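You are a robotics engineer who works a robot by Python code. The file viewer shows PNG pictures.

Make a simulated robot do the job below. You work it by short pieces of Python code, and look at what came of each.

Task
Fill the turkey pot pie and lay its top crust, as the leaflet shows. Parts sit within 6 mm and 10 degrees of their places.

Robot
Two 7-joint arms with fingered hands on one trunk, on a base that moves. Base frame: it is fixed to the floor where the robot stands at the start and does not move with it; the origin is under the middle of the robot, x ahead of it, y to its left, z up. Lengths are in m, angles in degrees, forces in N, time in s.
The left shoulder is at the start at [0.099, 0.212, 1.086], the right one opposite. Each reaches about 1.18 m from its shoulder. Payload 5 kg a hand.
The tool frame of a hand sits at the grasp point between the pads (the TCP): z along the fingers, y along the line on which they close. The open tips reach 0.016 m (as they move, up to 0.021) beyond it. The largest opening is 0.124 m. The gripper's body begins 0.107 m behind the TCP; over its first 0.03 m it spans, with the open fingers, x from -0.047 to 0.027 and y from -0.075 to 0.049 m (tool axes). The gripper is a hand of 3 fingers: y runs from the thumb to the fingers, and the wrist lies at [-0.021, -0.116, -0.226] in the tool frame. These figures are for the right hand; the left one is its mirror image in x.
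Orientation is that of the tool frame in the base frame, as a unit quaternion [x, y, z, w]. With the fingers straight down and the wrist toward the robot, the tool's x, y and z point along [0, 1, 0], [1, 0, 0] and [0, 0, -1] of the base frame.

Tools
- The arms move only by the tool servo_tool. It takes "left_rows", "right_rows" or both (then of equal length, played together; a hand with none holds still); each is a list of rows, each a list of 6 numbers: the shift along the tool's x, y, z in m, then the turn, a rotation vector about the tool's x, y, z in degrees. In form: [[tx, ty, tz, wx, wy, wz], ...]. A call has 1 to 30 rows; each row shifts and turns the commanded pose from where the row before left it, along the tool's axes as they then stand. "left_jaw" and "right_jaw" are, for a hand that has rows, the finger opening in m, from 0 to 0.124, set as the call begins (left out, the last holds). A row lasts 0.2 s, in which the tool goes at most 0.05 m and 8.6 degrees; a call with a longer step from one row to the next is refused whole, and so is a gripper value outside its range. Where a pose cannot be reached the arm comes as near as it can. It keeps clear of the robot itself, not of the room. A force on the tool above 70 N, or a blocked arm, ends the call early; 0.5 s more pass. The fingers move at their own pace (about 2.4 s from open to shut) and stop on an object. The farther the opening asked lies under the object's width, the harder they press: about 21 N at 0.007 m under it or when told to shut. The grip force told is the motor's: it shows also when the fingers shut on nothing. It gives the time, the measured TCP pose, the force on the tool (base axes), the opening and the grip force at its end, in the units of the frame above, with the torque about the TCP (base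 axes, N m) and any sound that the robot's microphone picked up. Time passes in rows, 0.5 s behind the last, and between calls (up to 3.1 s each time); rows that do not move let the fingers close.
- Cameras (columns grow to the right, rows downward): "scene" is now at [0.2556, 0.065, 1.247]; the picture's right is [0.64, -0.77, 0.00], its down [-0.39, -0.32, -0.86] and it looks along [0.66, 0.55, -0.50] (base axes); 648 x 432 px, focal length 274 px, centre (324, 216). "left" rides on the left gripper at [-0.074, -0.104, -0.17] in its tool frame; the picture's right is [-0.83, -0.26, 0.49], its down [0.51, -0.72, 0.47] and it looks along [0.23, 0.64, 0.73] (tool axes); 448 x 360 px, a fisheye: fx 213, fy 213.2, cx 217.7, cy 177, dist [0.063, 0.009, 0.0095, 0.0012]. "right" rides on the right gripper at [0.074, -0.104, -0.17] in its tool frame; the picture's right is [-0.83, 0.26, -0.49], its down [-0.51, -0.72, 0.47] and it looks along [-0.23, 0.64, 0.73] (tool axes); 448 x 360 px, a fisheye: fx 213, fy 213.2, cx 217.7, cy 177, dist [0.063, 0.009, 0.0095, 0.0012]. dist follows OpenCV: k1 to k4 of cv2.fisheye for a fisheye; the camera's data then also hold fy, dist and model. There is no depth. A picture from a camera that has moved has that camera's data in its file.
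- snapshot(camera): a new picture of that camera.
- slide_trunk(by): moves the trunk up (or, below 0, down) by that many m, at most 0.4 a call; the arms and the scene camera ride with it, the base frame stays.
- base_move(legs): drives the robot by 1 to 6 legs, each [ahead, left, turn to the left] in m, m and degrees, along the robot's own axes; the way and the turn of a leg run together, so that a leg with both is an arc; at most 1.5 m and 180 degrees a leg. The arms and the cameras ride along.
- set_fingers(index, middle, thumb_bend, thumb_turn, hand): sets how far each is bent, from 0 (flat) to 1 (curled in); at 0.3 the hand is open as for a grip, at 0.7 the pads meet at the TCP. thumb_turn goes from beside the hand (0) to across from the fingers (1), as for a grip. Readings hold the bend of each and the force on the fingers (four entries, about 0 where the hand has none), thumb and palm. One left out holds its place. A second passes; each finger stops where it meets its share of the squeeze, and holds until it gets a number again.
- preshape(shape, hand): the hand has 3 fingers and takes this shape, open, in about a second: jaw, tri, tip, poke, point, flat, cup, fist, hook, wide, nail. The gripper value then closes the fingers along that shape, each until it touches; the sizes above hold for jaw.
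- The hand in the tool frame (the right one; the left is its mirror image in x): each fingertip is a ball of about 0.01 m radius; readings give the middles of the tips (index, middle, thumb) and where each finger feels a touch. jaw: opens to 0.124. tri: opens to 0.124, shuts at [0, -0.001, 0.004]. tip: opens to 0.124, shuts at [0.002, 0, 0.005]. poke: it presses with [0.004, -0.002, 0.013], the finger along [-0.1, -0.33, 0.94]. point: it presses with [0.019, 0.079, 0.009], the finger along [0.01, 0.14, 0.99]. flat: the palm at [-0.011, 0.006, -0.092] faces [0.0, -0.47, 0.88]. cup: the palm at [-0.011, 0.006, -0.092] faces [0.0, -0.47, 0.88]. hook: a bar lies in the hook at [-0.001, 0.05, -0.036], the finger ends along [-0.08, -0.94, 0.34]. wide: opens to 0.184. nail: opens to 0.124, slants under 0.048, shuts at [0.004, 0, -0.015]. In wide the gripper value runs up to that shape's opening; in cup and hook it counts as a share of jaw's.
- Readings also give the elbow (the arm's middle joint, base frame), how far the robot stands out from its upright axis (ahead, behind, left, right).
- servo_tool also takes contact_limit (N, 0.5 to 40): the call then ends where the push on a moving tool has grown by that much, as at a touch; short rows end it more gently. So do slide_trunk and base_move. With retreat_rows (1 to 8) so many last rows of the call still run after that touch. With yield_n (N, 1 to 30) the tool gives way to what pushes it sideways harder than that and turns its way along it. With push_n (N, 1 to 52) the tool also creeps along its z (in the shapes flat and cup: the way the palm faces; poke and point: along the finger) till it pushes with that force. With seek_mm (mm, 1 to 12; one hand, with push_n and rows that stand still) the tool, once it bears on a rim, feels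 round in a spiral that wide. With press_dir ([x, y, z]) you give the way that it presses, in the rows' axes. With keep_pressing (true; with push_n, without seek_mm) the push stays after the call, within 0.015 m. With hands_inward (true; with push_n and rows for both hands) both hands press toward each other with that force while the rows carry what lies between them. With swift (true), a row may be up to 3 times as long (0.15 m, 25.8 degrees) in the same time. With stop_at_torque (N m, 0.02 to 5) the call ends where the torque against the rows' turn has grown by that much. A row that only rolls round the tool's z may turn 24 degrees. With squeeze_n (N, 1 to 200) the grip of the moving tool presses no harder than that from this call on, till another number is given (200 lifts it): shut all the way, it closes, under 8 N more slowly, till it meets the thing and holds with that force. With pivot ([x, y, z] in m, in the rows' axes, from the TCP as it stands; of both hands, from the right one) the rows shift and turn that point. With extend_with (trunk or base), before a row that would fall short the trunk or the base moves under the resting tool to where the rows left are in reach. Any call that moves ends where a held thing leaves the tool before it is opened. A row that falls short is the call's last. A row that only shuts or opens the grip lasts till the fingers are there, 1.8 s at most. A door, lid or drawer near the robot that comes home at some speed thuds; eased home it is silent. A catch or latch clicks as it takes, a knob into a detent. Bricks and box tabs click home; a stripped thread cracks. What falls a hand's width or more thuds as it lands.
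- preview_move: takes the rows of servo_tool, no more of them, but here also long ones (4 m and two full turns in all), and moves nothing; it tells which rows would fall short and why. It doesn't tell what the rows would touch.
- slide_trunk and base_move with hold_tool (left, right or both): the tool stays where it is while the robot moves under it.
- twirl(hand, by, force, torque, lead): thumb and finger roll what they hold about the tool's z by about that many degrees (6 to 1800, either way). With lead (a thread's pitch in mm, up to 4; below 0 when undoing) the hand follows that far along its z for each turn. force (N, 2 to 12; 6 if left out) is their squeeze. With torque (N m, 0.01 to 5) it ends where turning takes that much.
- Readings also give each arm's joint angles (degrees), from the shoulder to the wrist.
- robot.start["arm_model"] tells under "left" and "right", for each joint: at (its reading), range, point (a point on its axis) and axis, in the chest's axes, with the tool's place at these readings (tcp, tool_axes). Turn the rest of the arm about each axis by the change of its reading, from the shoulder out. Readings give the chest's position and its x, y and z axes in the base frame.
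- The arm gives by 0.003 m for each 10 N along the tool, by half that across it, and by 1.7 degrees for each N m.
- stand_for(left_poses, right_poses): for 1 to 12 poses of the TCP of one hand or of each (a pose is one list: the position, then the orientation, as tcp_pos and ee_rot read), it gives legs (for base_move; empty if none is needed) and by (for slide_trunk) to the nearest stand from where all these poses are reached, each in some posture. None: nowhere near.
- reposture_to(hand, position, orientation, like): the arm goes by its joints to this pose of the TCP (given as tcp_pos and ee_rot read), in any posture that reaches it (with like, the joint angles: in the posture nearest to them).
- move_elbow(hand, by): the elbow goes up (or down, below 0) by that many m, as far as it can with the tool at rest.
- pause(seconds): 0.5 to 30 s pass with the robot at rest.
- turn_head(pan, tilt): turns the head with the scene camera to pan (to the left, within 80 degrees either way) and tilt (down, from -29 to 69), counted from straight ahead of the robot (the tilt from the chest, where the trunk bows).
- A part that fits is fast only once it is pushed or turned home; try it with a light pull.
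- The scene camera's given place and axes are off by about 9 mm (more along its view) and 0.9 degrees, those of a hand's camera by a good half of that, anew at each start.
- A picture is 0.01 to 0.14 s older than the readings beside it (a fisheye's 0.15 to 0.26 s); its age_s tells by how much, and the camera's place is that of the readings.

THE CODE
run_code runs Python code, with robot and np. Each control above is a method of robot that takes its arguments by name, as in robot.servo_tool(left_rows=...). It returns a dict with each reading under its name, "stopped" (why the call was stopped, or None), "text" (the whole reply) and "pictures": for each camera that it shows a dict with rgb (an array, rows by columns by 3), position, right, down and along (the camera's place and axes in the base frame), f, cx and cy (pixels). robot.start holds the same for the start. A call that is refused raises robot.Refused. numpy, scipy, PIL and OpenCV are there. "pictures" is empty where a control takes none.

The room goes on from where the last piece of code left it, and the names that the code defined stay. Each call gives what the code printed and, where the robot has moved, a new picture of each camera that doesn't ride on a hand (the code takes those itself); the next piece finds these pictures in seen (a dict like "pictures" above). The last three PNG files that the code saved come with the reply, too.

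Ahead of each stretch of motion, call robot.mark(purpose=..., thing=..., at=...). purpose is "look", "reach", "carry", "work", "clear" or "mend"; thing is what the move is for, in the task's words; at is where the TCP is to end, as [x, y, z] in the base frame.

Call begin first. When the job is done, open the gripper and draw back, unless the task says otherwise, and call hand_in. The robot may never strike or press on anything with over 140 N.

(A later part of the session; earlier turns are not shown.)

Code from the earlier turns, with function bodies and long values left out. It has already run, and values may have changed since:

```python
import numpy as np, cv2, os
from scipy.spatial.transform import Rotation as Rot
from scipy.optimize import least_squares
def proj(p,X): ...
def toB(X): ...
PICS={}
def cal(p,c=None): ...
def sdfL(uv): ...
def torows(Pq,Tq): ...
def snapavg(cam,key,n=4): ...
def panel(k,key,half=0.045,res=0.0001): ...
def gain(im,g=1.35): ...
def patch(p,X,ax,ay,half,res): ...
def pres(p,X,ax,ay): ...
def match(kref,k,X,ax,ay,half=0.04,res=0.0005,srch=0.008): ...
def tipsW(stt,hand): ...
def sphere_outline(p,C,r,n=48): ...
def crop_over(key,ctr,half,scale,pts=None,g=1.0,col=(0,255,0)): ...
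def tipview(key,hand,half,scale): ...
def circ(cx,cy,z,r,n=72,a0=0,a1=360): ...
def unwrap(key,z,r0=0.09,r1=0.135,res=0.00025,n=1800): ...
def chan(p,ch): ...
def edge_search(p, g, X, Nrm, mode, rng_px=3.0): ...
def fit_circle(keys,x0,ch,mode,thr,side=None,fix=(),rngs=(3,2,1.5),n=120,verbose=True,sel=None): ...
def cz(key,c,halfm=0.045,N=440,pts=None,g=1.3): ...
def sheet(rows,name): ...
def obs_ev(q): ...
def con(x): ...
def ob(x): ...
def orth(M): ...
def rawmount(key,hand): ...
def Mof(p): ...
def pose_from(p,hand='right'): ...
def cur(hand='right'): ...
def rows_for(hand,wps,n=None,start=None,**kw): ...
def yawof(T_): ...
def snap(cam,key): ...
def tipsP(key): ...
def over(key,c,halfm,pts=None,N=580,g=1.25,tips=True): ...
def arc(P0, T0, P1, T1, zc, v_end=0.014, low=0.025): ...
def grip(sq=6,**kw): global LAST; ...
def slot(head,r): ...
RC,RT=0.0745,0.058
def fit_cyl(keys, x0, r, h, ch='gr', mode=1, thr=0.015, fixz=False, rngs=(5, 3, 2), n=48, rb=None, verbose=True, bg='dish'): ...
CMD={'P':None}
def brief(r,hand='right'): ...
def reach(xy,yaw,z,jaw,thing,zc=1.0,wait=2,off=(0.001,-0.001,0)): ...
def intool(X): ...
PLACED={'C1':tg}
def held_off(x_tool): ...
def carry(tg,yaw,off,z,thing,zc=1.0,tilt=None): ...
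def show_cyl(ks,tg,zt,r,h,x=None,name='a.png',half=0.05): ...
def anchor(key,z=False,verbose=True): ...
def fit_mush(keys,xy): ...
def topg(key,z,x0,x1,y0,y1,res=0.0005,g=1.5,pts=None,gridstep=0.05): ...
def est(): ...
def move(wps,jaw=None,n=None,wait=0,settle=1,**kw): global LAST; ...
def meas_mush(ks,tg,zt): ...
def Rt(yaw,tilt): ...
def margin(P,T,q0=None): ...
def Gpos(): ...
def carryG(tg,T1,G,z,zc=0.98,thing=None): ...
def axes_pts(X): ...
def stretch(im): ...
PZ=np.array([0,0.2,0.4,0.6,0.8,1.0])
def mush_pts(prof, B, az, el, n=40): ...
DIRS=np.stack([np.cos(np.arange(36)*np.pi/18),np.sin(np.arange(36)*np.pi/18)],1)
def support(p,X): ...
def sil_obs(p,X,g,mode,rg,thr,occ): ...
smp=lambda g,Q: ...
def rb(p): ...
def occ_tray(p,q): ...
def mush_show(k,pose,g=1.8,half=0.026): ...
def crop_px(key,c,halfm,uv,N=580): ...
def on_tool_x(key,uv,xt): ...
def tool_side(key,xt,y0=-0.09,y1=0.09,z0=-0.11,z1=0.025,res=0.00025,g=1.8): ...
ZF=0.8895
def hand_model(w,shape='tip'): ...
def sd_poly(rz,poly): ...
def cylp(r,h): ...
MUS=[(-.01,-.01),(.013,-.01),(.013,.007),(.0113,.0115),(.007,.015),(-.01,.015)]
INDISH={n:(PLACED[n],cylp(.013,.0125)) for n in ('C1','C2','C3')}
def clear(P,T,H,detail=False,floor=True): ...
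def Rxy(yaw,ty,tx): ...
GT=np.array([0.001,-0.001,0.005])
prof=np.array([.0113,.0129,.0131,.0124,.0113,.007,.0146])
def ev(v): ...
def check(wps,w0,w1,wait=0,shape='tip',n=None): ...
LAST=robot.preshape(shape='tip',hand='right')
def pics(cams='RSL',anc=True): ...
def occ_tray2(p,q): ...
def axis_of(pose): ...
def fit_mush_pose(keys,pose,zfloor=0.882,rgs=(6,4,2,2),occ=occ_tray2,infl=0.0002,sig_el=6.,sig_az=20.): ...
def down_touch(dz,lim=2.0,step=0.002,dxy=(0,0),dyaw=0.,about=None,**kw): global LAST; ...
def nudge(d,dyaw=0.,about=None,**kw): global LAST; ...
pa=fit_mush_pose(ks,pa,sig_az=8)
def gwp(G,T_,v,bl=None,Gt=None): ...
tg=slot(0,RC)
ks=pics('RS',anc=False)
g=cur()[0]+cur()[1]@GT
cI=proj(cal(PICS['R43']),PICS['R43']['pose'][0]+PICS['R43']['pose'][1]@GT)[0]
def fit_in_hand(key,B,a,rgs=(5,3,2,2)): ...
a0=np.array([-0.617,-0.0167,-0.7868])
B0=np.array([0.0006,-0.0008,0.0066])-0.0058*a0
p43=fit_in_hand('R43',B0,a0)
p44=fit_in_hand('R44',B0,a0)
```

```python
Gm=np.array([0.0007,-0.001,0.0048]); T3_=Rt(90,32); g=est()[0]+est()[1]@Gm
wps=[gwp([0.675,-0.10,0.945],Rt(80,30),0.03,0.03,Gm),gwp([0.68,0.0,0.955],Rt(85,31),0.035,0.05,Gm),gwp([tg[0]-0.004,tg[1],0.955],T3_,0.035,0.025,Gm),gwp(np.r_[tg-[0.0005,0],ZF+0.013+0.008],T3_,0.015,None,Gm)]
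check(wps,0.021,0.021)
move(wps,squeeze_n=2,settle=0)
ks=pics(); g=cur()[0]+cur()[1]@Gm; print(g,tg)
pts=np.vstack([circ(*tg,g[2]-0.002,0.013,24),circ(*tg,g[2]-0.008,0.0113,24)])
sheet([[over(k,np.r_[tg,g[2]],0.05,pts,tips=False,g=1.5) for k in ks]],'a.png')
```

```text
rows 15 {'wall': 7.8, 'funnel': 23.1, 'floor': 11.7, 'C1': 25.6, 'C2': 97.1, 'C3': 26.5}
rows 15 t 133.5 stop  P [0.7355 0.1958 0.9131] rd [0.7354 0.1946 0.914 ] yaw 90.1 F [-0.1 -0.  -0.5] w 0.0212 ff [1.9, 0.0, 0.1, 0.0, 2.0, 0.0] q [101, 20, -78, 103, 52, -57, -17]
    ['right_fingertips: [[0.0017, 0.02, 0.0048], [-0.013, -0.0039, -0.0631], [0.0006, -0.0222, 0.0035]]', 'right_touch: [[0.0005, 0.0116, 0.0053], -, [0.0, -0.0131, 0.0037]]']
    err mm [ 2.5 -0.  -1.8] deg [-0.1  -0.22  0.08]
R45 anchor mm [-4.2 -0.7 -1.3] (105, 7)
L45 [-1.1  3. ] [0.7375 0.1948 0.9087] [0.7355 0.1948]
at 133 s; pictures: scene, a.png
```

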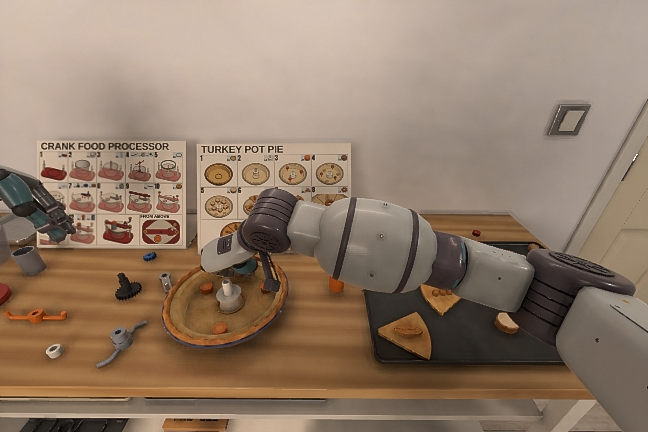

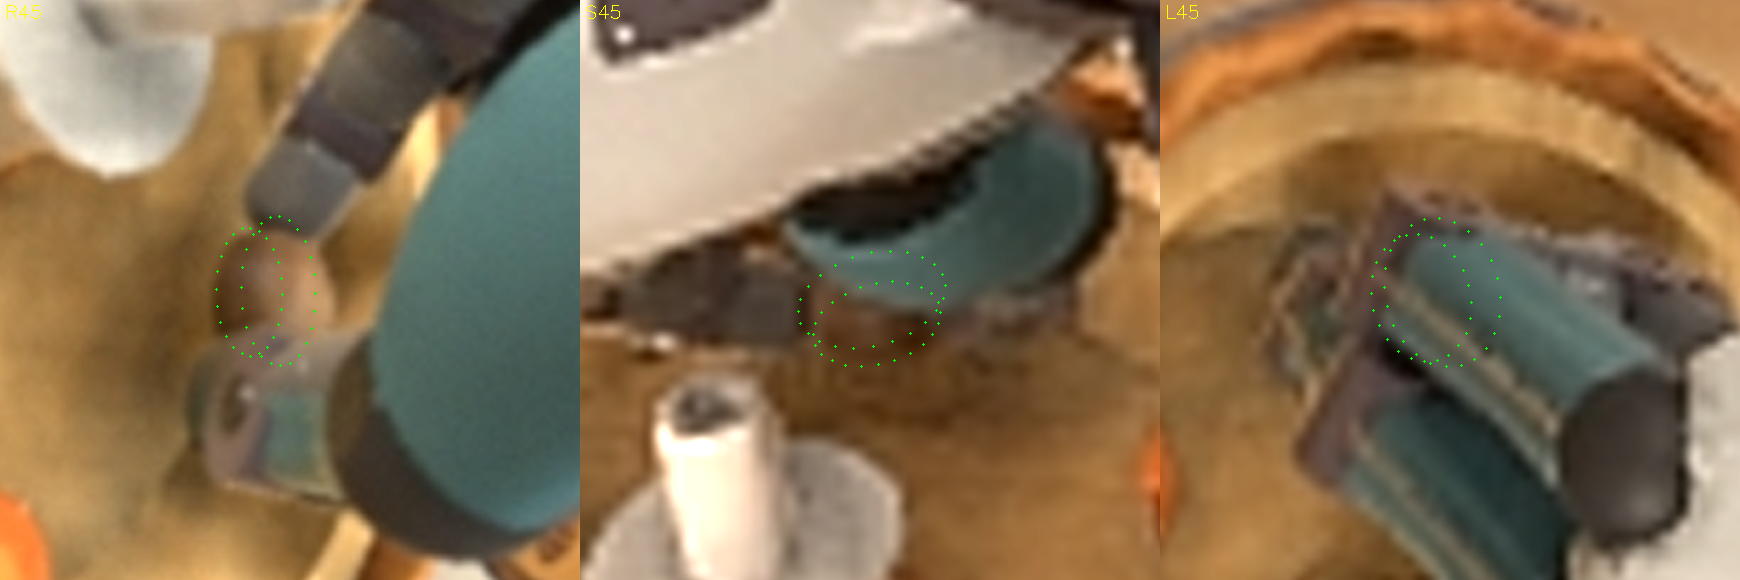

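```python
down_touch(0.010,step=0.0025,dxy=(0.0,0.0015))
ks=pics(); g=cur()[0]+cur()[1]@Gm; print(g,tg)
pts=np.vstack([circ(*tg,g[2]-0.002,0.013,24),circ(*tg,g[2]-0.008,0.0113,24)])
sheet([[over(k,np.r_[tg,g[2]],0.05,pts,tips=False,g=1.5) for k in ks[:2]]+[crop_over(ks[0],cI,29,10,None,1.5)]],'a.png')
```

```text
t 134.8 stop stopped in row 4 (right hand): the force on the tool changed P [0.7343 0.1974 0.9089] rd [0.7339 0.1964 0.9081] yaw 90.1 F [-0.2  0.2  0.8] w 0.0214 ff [2.4, 0.0, 0.1, 0.0, 2.1, 0.0] q [101, 20, -78, 103, 52, -56, -17]
    ['right_fingertips: [[0.0017, 0.02, 0.0048], [-0.013, -0.0039, -0.0631], [-0.0004, -0.021, 0.004]]', 'right_touch: [[0.0004, 0.0135, 0.0071], -, [-0.0001, -0.0133, 0.0038]]']
R46 anchor mm [-3.1 -0.4 -2.2] (104, 5)
L46 [-1.   2.9] [0.7363 0.1964 0.9045] [0.7355 0.1948]
at 135 s; pictures: scene, a.png
```

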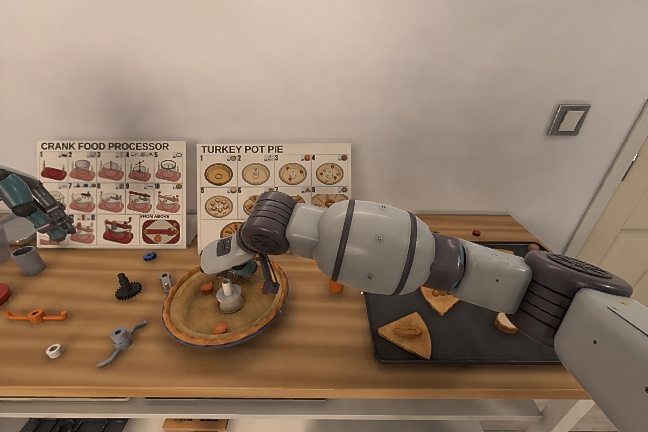

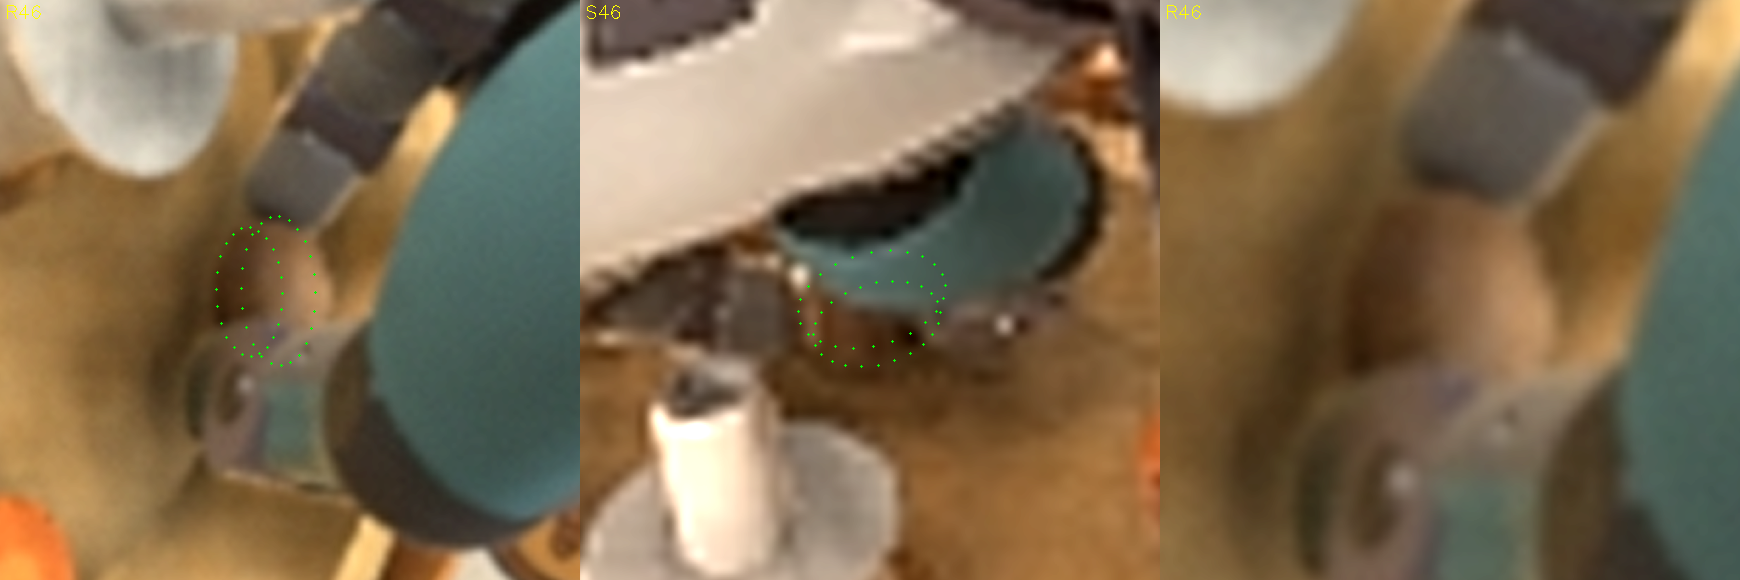

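```python
INDISH['M1']=(tg,MUS); c1=np.array([0.6992,0.1242]); INDISH['C1']=(c1,cylp(.013,.0125)); P0,T0=est(); g=P0+T0@GT
wps=[gwp(g+[-0.003,0,0.026],T0,0.012,0.008),gwp([0.718,0.15,0.945],Rt(50,12),0.03,0.02),gwp(np.r_[c1,0.935],Rt(28,3),0.02,0.01),gwp(np.r_[c1,0.916],Rt(28,3),0.01)]
check(wps,0.029,0.029)
robot.mark(purpose='mend',thing='the nudged carrot slice',at=toB(np.r_[c1,0.908]).tolist())
move(wps,jaw=0.029,wait=3)
ks=pics()
x=fit_cyl(ks,np.r_[c1,0.900],0.013,0.011,fixz=True); print('in tool',intool(x),'G',cur()[0]+cur()[1]@GT)
pose=np.r_[tg,0.888,0,90]
sheet([[mush_show(k,pose,g=1.4,half=0.04) for k in ks],[over(k,x,0.04,circ(*x,0.013,24)) for k in ks]],'a.png')
```

```text
rows 15 {'wall': 3.1, 'funnel': 16.6, 'floor': 5.4, 'C1': 9.8, 'C2': 92.6, 'C3': 21.0, 'M1': 3.6}
rows 19 t 139.7 stop  P [0.6991 0.1253 0.9221] rd [0.6986 0.1233 0.9219] yaw 28.1 F [-0.6 -0.1  0.5] w 0.0294 ff [0.0, 0.0, 0.0, 0.0, 0.0, 0.0] q [95, 20, -67, 109, 41, -88, 47]
    ['right_fingertips: [[0.0016, 0.0238, 0.0048], [-0.0117, -0.0047, -0.0569], [0.0, -0.0248, 0.0031]]']
    err mm [-1.3  1.3  1.1] deg [-0.17  0.5   0.07]
R47 anchor mm [-1.2 -0.4  1.5] (127, 0)
S47 [-0.3  0.4] L47 [-1.2  2.3] [0.6994 0.1257 0.9   ] {'R47': (39, -0.42, 0.42), 'S47': (20, 0.01, 0.28), 'L47': (42, -0.49, 0.51)}
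in tool [0.0013 0.0006 0.0221] G [0.6979 0.1255 0.9171]
at 140 s; pictures: scene, a.png
```

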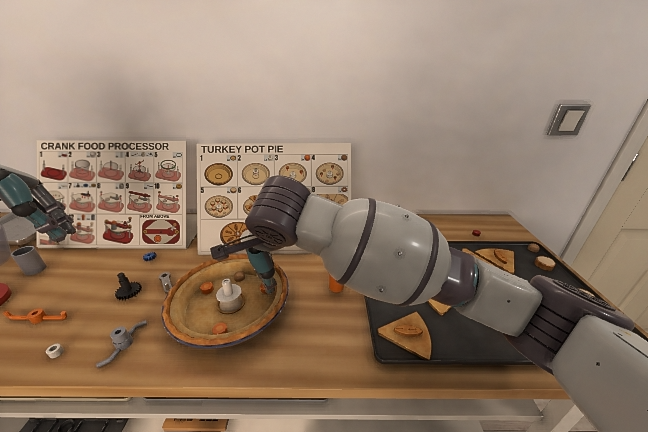

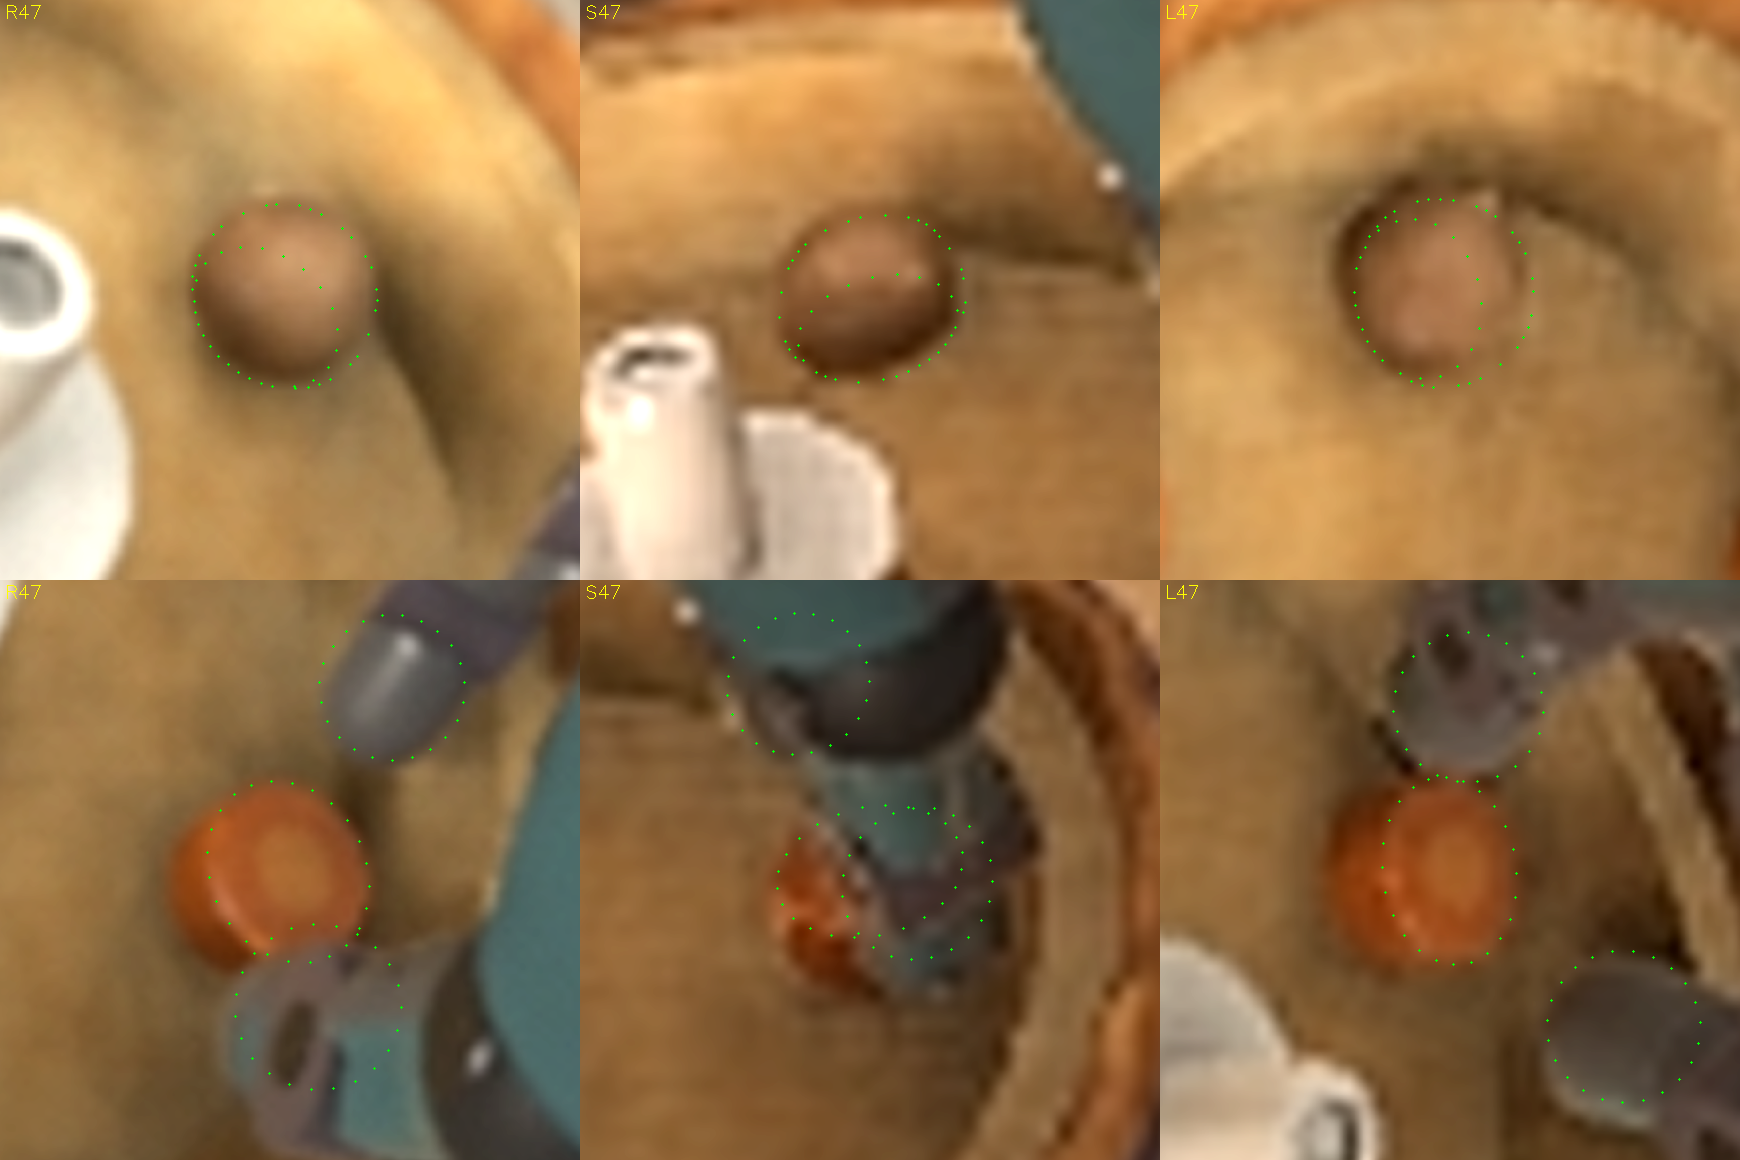

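```python
PLACED['M1']=tg
down_touch(0.016,step=0.0035,dxy=(0.0,0.0005))
if cur()[0][2]<0.912:
    grip(4)
    ks=pics('RL'); x=fit_cyl(ks,np.r_[x[:2],0.900],0.013,0.011,fixz=True); d=PLACED['C1']-x[:2]; print('corr',d*1000)
    show_cyl(ks,PLACED['C1'],0.900,0.013,0.012)
```

```text
t 141.5 stop stopped in row 5 (right hand): the force on the tool changed P [0.7011 0.1247 0.9091] rd [0.6997 0.1242 0.9086] yaw 28.1 F [0.4 0.7 0.6] w 0.0299 ff [0.5, 0.1, 0.1, 0.0, 0.1, 0.1] q [94, 20, -68, 109, 40, -87, 47]
    ['right_fingertips: [[0.0016, 0.0238, 0.0048], [-0.0117, -0.0047, -0.0569], [0.0, -0.0248, 0.0031]]', 'right_touch: [[0.0053, 0.0268, 0.0168], -, -]']
t 142.6 stop  P [0.6982 0.124  0.9079] rd [0.699  0.1237 0.9086] yaw 28.1 F [ 0.7 -1.1  2.2] w 0.0197 ff [5.1, 0.0, 0.0, 0.0, 3.5, 0.0] q [94, 20, -68, 109, 40, -87, 47]
    ['right_mean force: [0.26, 0.18, 1.45]', 'right_fingertips: [[0.0014, 0.0194, 0.0055], [-0.0121, -0.0038, -0.0618], [-0.0002, -0.0206, 0.0033]]', 'right_touch: [[0.0045, 0.0148, 0.0113], -, [0.0001, -0.0119, 0.0037]]']
R48 anchor mm [ 0.  2. -0.] (122, 0)
L48 [-1.1  2.7] [0.6967 0.1256 0.9   ] {'R48': (16, 0.05, 0.14), 'L48': (21, -0.5, 0.5)}
corr [1.5091 4.672 ]
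at 143 s; pictures: scene, a.png
```

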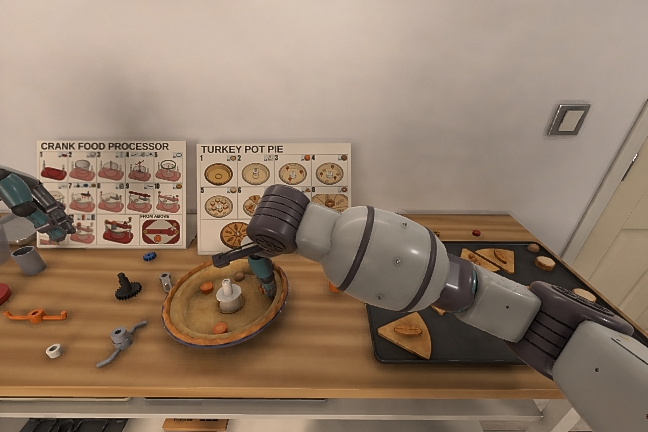

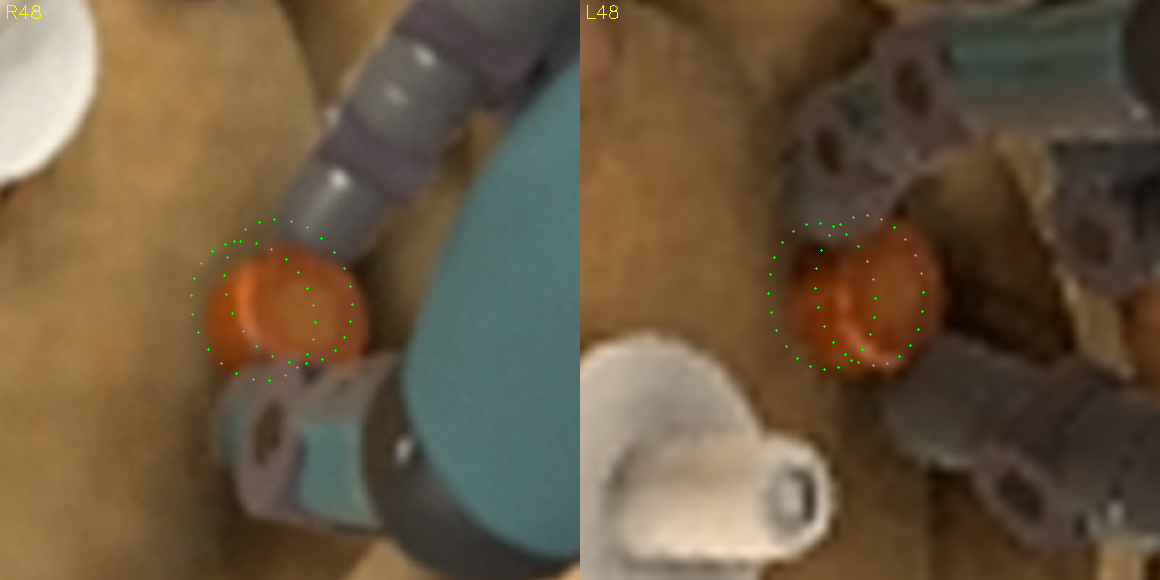

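```python
P0,T0=est()
robot.mark(purpose='mend',thing='carrot slice',at=toB(P0+[0.0008,0.0047,0]).tolist())
nudge([0.0008,0.0047])
ks=pics('RSL'); print(ks)
show_cyl(ks,PLACED['C1'],0.888+0.012,0.0128,0.012)
```

```text
t 143.4 stop  P [0.6999 0.1305 0.9083] rd [0.7001 0.1303 0.9074] yaw 28.0 F [ 0.9 -0.7  2.2] w 0.0195 ff [5.6, 0.0, 0.1, 0.0, 3.6, 0.1] q [94, 20, -68, 108, 40, -87, 47]
    ['right_fingertips: [[0.0014, 0.0194, 0.0055], [-0.0122, -0.0043, -0.0664], [-0.0002, -0.0206, 0.0033]]', 'right_touch: [[0.0039, 0.0148, 0.0095], -, [0.0002, -0.0126, 0.0041]]']
R49 anchor mm [-0.7 -1.  -0.1] (128, 0)
S49 [-0.5  0.2] L49 [-1.   2.7] ['R49', 'S49', 'L49']
at 143 s; pictures: scene, a.png
```

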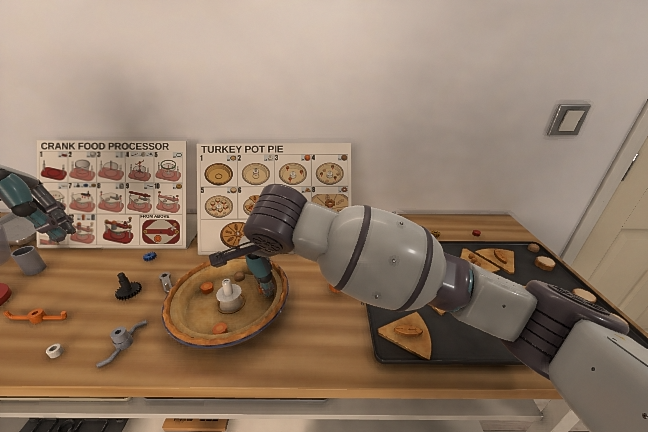

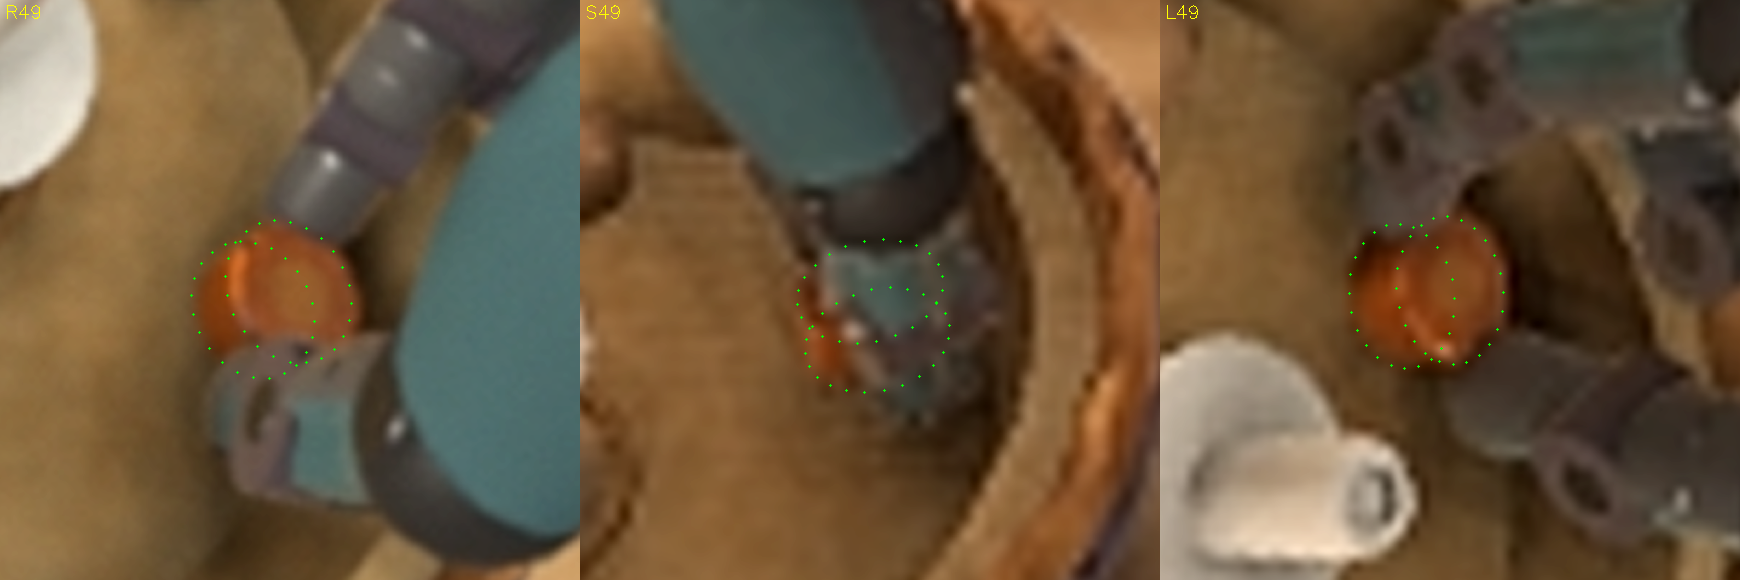

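```python
INDISH['C1']=(PLACED['C1'],cylp(.013,.0125))
for k in PICS:
    p=PICS[k]
    if k[0]=='R': print(k,p['position'].round(3),end='; ')
ims=[topg(k,0.887,0.50,0.90,-0.64,-0.08,res=0.0007) for k in ['S2','R0','R21','R24']]
sheet([ims[:2],ims[2:]],'a.png')
```

```text
R0 [ 0.319 -0.52   1.258]; R1 [0.494 0.141 1.258]; R2 [0.494 0.142 1.377]; R3 [ 0.563 -0.197  1.231]; R4 [ 0.564 -0.197  1.231]; R5 [ 0.565 -0.195  1.106]; R6 [ 0.565 -0.197  1.106]; R7 [0.536 0.154 1.12 ]; R8 [0.538 0.153 1.112]; R9 [ 0.623 -0.056  1.139]; R10 [ 0.627 -0.06   1.072]; R11 [ 0.627 -0.06   1.072]; R12 [0.572 0.143 1.086]; R13 [0.574 0.141 1.078]; R14 [ 0.639 -0.456  1.071]; R15 [0.506 0.094 1.088]; R16 [0.509 0.093 1.078]; R17 [ 0.474 -0.25   1.072]; R18 [0.627 0.364 1.087]; R19 [0.631 0.368 1.078]; R20 [0.63  0.366 1.078]; R21 [ 0.601 -0.588  1.079]; R22 [ 0.602 -0.587  1.07 ]; R23 [ 0.564 -0.27   1.175]; R24 [ 0.566 -0.268  1.174]; R25 [ 0.565 -0.269  1.172]; R26 [ 0.784 -0.407  1.081]; R27 [ 0.725 -0.407  1.012]; R28 [ 0.726 -0.405  1.009]; R29 [ 0.727 -0.405  1.02 ]; R30 [ 0.727 -0.405  1.02 ]; R31 [0.604 0.074 1.1  ]; R32 [0.605 0.075 1.099]; R33 [0.601 0.129 1.108]; R34 [0.601 0.13  1.094]; R35 [0.601 0.132 1.11 ]; R36 [ 0.61  -0.08   1.082]; R41 [ 0.72  -0.29   1.084]; R42 [ 0.702 -0.297  1.065]; R43 [ 0.687 -0.298  1.065]; R44 [ 0.508 -0.223  1.033]; R45 [0.578 0.091 1.017]; R46 [0.578 0.093 1.012]; R47 [0.569 0.15  1.091]; R48 [0.569 0.151 1.075]; R49 [0.57  0.155 1.075];
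at 143 s; pictures: a.png
```

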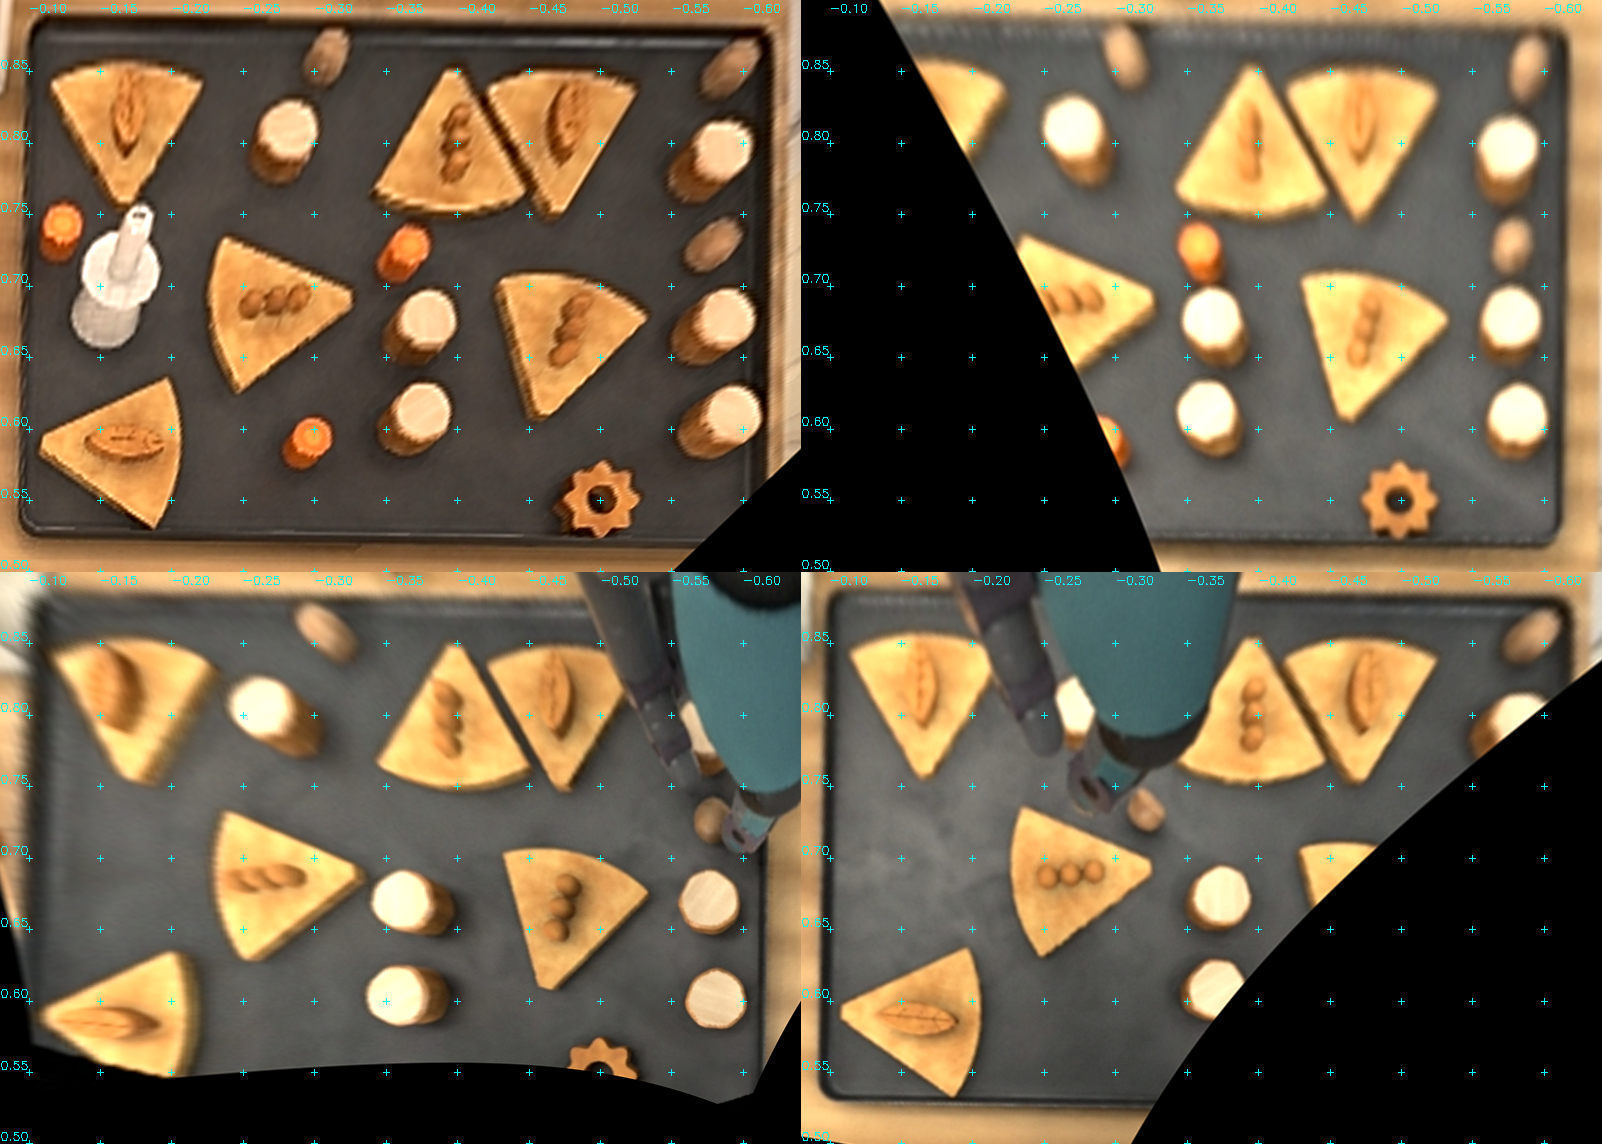

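```python
cA=np.array([0.587,-0.16,0.89]); cB=np.array([0.815,-0.472,0.89]); cC=np.array([0.82,-0.168,0.89])
sheet([[over(k,cA,0.065,None,N=450,tips=False) for k in ['R24','R5','R17','R44']],[over(k,cB,0.065,None,N=450,tips=False) for k in ['R26','R27','R14','R21']],[over(k,cC,0.065,None,N=450,tips=False) for k in ['R41','R42','R24','R36']]],'a.png')
print(prof,PZ)
```

```text
[0.0113 0.0129 0.0131 0.0124 0.0113 0.007  0.0146] [0.  0.2 0.4 0.6 0.8 1. ]
at 143 s; pictures: a.png
```

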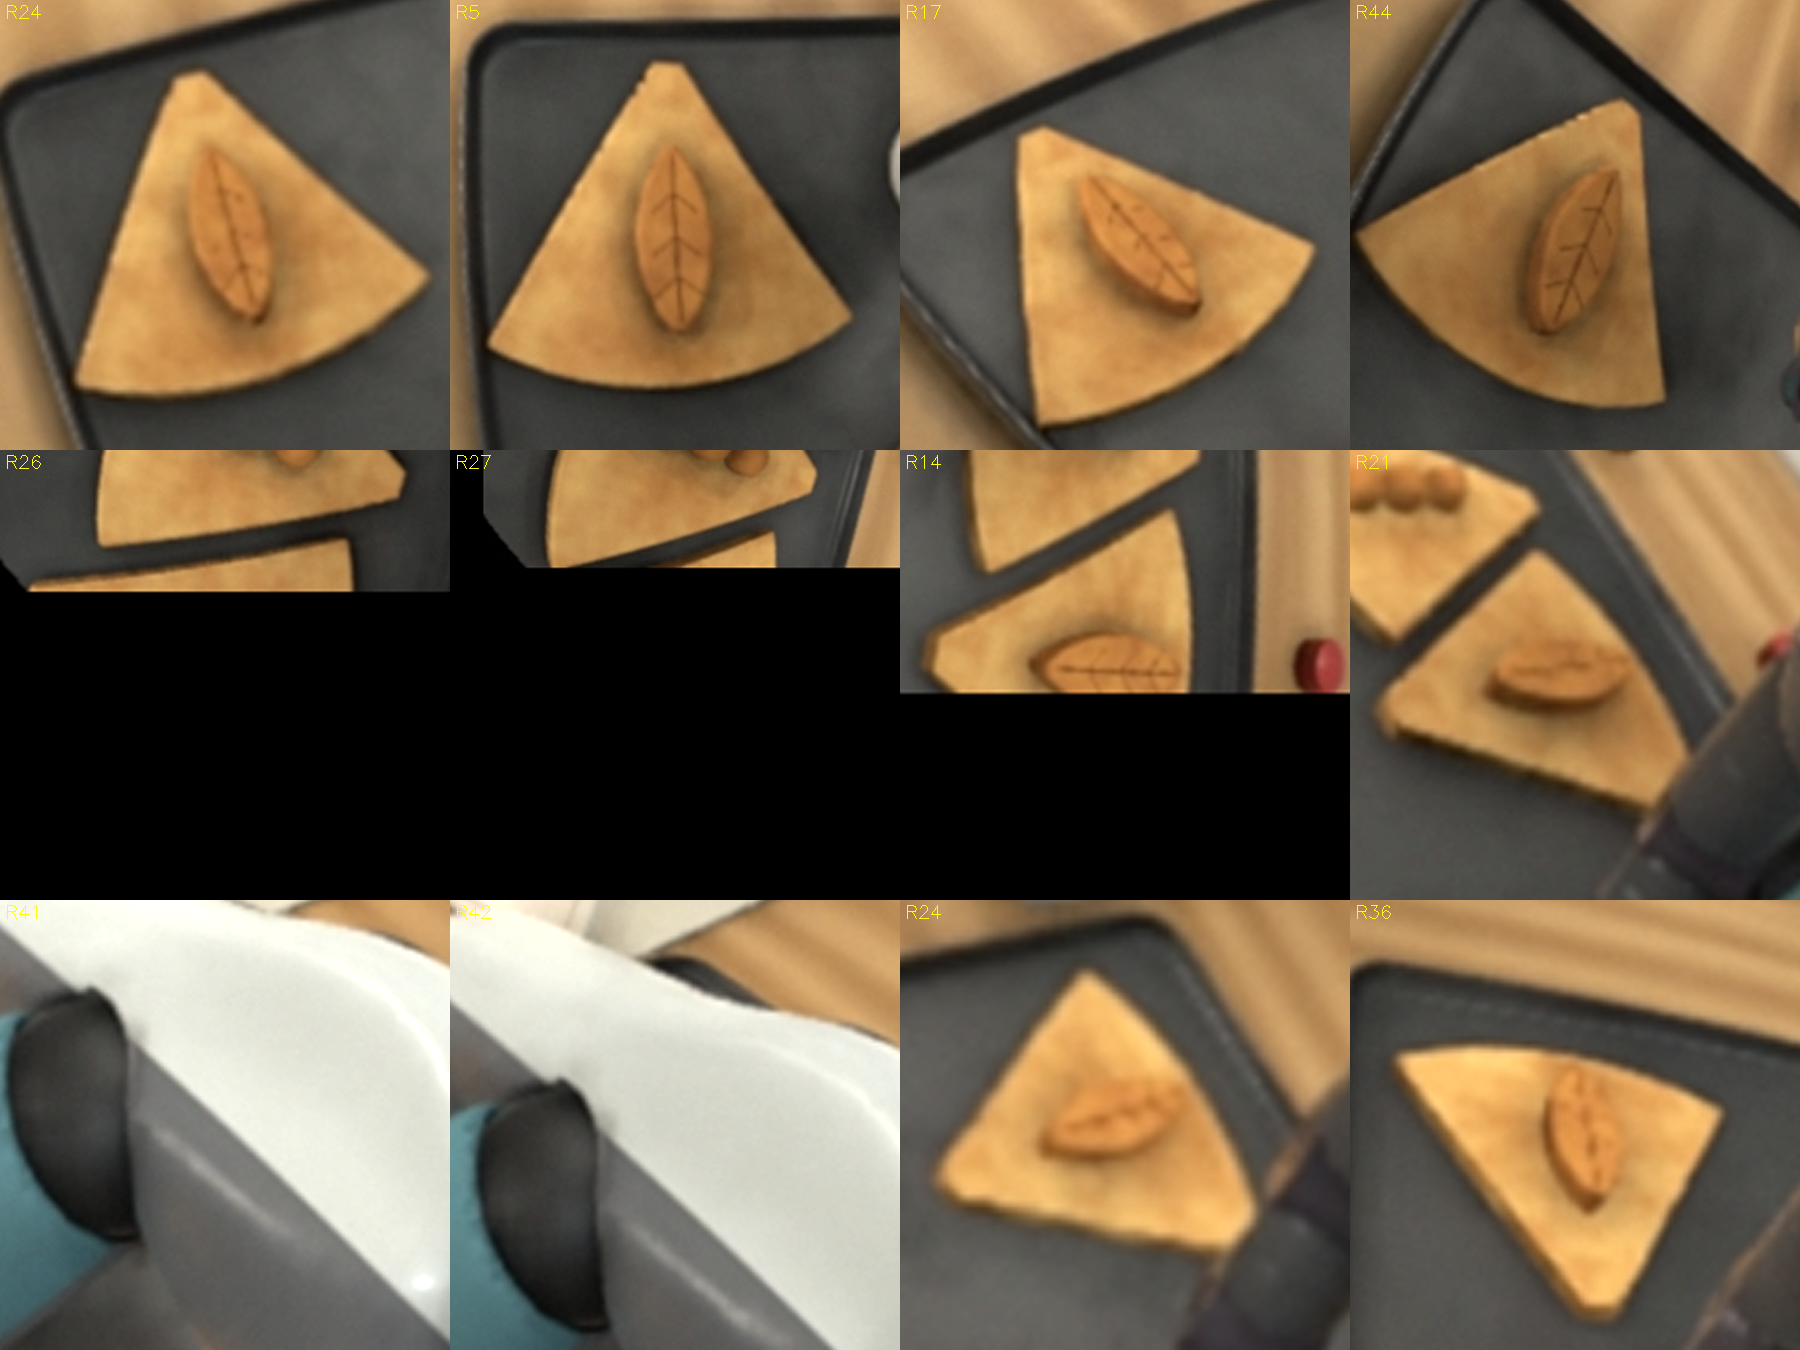

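```python
WS=dict(R=0.110,r0=0.011,g=0.0005,t=0.005)
def wedge_outline(R,r0,g,n=24):
    # wedge frame: origin = pie centre, +x to the arc's middle; returns pts, outward normals, edge id
    c,s=np.cos(np.radians(30)),np.sin(np.radians(30)); P=[];N=[];I=[]
    for sg in (1,-1):
        d=np.array([c,sg*s]); nn=np.array([-s,sg*c]); t=np.linspace(r0/c+0.004,R-0.005,n)
        P.append(t[:,None]*d-g*nn); N.append(np.tile(nn,(n,1))); I+=[0 if sg>0 else 1]*n
    a=np.radians(np.linspace(-27,27,n)); e=np.stack([np.cos(a),np.sin(a)],1); P.append(R*e); N.append(e); I+=[2]*n
    y=np.linspace(-0.0025,0.0025,4); P.append(np.stack([0*y+r0,y],1)); N.append(np.tile([-1,0],(4,1))); I+=[3]*4
    return np.vstack(P),np.vstack(N),np.array(I)
def Rz(d): return Rot.from_euler('z',d,degrees=True).as_matrix()
def wedge_pts(x,sh=None):
    sh=WS if sh is None else sh
    P,N,I=wedge_outline(sh['R'],sh['r0'],sh['g']); M=Rz(x[3])
    return np.c_[P,0*I]@M.T+x[:3],np.c_[N,0*I]@M.T,I
def fit_wedge(keys,x0,shape=False,rngs=(5,3,2),fixz=True,verbose=True,thr=0.03):
    x=np.array(x0,float); sh=dict(WS)
    for rg in rngs:
        D=[]
        for k in keys:
            p=cal(PICS[k]); X,N,I=wedge_pts(x,sh); Tg_=np.cross([0,0,1],N)
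            v=X-p['position']; v/=np.linalg.norm(v,axis=1,keepdims=True); c=(v*N).sum(1)
            q,nn,st_,ok=edge_search(p,chan(p,'r'),X,(N,Tg_),-1,rg); ok&=(st_>thr)&(c>-0.05)
            br=chan(p,'br'); ok&=(smp(br,q-2.5*nn)<0.55)&(smp(br,q+3*nn)>0.7)
            D.append((p,q[ok],nn[ok],ok))
        def un(y):
            s=dict(sh)
            if shape: s['R'],s['r0'],s['g']=y[4:7]
            return y[:4],s
        def f(y,split=False):
            X=wedge_pts(*un(y))[0]; o=[((proj(p,X[ok])-q)*nn).sum(1) if ok.any() else np.zeros(0) for p,q,nn,ok in D]
            return o if split else np.concatenate(o+[[(y[2]-x0[2])/(2e-5 if fixz else 0.005)]]+([[(y[6]-WS['g'])/0.0005]] if shape else []))
        y=np.r_[x,[sh['R'],sh['r0'],sh['g']] if shape else []]
        y=least_squares(f,y,loss='cauchy',f_scale=0.5,x_scale=np.r_[.001,.001,.001,1,[.001]*(3 if shape else 0)]).x; x,sh=un(y)
    if verbose: print(x.round(4),{k:round(v,4) for k,v in sh.items()} if shape else '',{k:(len(e),round(float(np.median(e)),2),round(float(np.median(np.abs(e))),2)) for k,e in zip(keys,f(y,True)) if len(e)})
    return x
xa=fit_wedge(['R24','R5','R17','R44','S2','R3','R12','R36'],[0.590,-0.097,0.887,-92],shape=True,fixz=False,rngs=(6,4,3,2))
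sheet([[over(k,cA,0.065,wedge_pts(xa)[0],N=450,tips=False) for k in ['R24','R5','R17','R44']]],'a.png')
```

```text
[  0.5909  -0.1002   0.8895 -94.8398] {'R': np.float64(0.1053), 'r0': np.float64(0.0092), 'g': np.float64(0.0006), 't': 0.005} {'R24': (52, -0.01, 1.04), 'R5': (76, -0.07, 0.19), 'R17': (22, 0.43, 0.43), 'R44': (24, -0.16, 0.18), 'S2': (48, 0.38, 0.38), 'R3': (76, -0.17, 0.6), 'R36': (25, -0.01, 0.03)}
at 143 s; pictures: a.png
```

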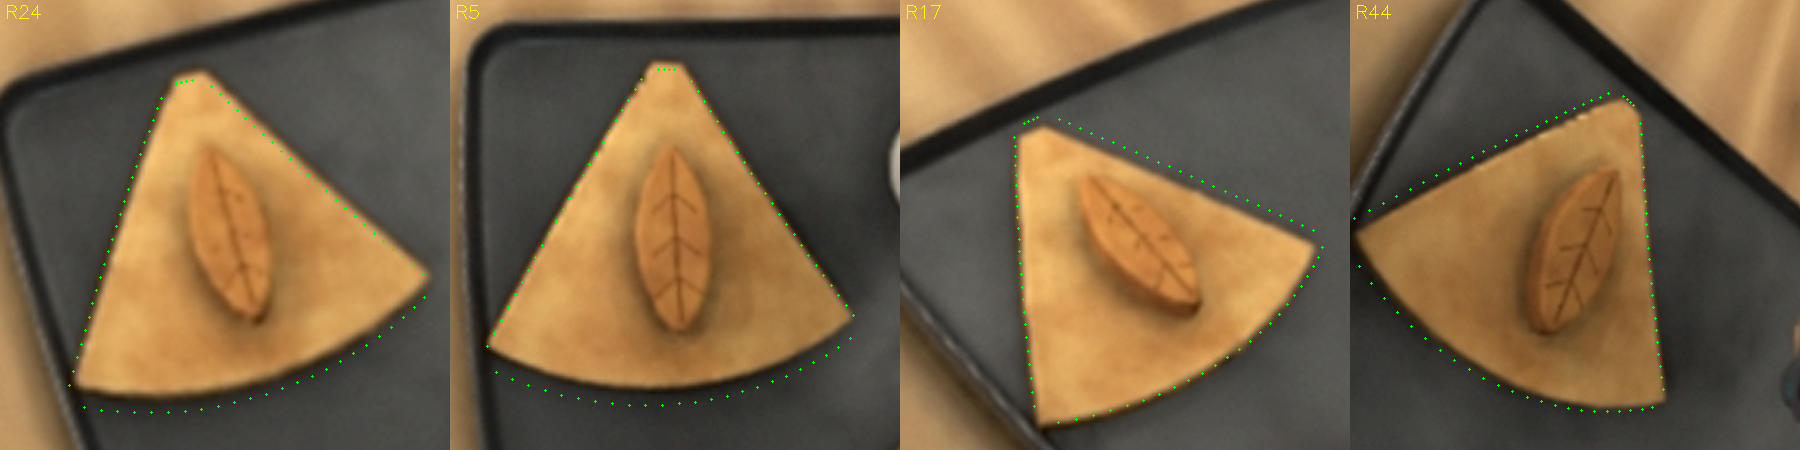

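```python
def fit_wedge(keys,x0,shape=False,rngs=(5,3,2),fixz=True,verbose=True,thr=0.03,cmin=-0.05,ch='r',mode=-1,chk=True,sel=None):
    x=np.array(x0,float); sh=dict(WS)
    for rg in rngs:
        D=[]
        for k in keys:
            p=cal(PICS[k]); X,N,I=wedge_pts(x,sh); Tg_=np.cross([0,0,1],N)
            v=X-p['position']; v/=np.linalg.norm(v,axis=1,keepdims=True); c=(v*N).sum(1)
            q,nn,st_,ok=edge_search(p,chan(p,ch),X,(N,Tg_),mode,rg); ok&=(st_>thr)&(c>cmin)
            br=chan(p,'br'); ok&=(smp(br,q-2.5*nn)<0.55)
            if chk: ok&=(smp(br,q+3*nn)>0.7)|(c<0)
            if sel is not None: ok&=sel(k,X,I,q)
            D.append((p,q[ok],nn[ok],ok))
        def un(y):
            s=dict(sh)
            if shape: s['R'],s['r0'],s['g']=y[4:7]
            return y[:4],s
        def f(y,split=False):
            X=wedge_pts(*un(y))[0]; o=[((proj(p,X[ok])-q)*nn).sum(1) if ok.any() else np.zeros(0) for p,q,nn,ok in D]
            return o if split else np.concatenate(o+[[(y[2]-x0[2])/(2e-5 if fixz else 0.005)],(y[:2]-x0[:2])/0.02]+([[(y[6]-WS['g'])/0.0005]] if shape else []))
        y=np.r_[x,[sh['R'],sh['r0'],sh['g']] if shape else []]
        y=least_squares(f,y,loss='cauchy',f_scale=0.5 if rg<4 else 2,x_scale=np.r_[.001,.001,.001,1,[.001]*(3 if shape else 0)]).x; x,sh=un(y)
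    if verbose: print(x.round(4),{k:round(float(v),4) for k,v in sh.items()} if shape else '',{k:(len(e),round(float(np.median(e)),2),round(float(np.median(np.abs(e))),2)) for k,e in zip(keys,f(y,True)) if len(e)})
    fit_wedge.sh=sh
    return x
WS['R']=0.104; WS['r0']=0.009
ims=[];XA={}
for k in ['R24','R5','R17','R44','S2','R3']:
    XA[k]=fit_wedge([k],np.array([0.590,-0.099,0.887,-94]),shape=True,rngs=(7,5,3,2),cmin=-1)
    ims.append(over(k,cA,0.065,wedge_pts(XA[k],fit_wedge.sh)[0],N=600,tips=False))
sheet([ims[:3],ims[3:]],'a.png')
```

```text
[  0.5933  -0.0985   0.887  -95.2331] {'R': 0.107, 'r0': 0.0096, 'g': 0.0005, 't': 0.005} {'R24': (76, 0.01, 0.01)}
[  0.5915  -0.0989   0.887  -95.0986] {'R': 0.1066, 'r0': 0.0093, 'g': 0.0005, 't': 0.005} {'R5': (76, -0.0, 0.01)}
[  0.5893  -0.1039   0.887  -95.0325] {'R': 0.1049, 'r0': 0.0096, 'g': 0.0005, 't': 0.005} {'R17': (76, 0.0, 0.01)}
[  0.5936  -0.1007   0.887  -94.7588] {'R': 0.1075, 'r0': 0.0098, 'g': 0.0005, 't': 0.005} {'R44': (76, 0.0, 0.17)}
[  0.5919  -0.1001   0.887  -95.4493] {'R': 0.1062, 'r0': 0.009, 'g': 0.0005, 't': 0.005} {'S2': (75, -0.01, 0.02)}
[  0.5907  -0.1002   0.887  -95.1787] {'R': 0.1073, 'r0': 0.0096, 'g': 0.0005, 't': 0.005} {'R3': (75, -0.0, 0.01)}
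at 143 s; pictures: a.png
```

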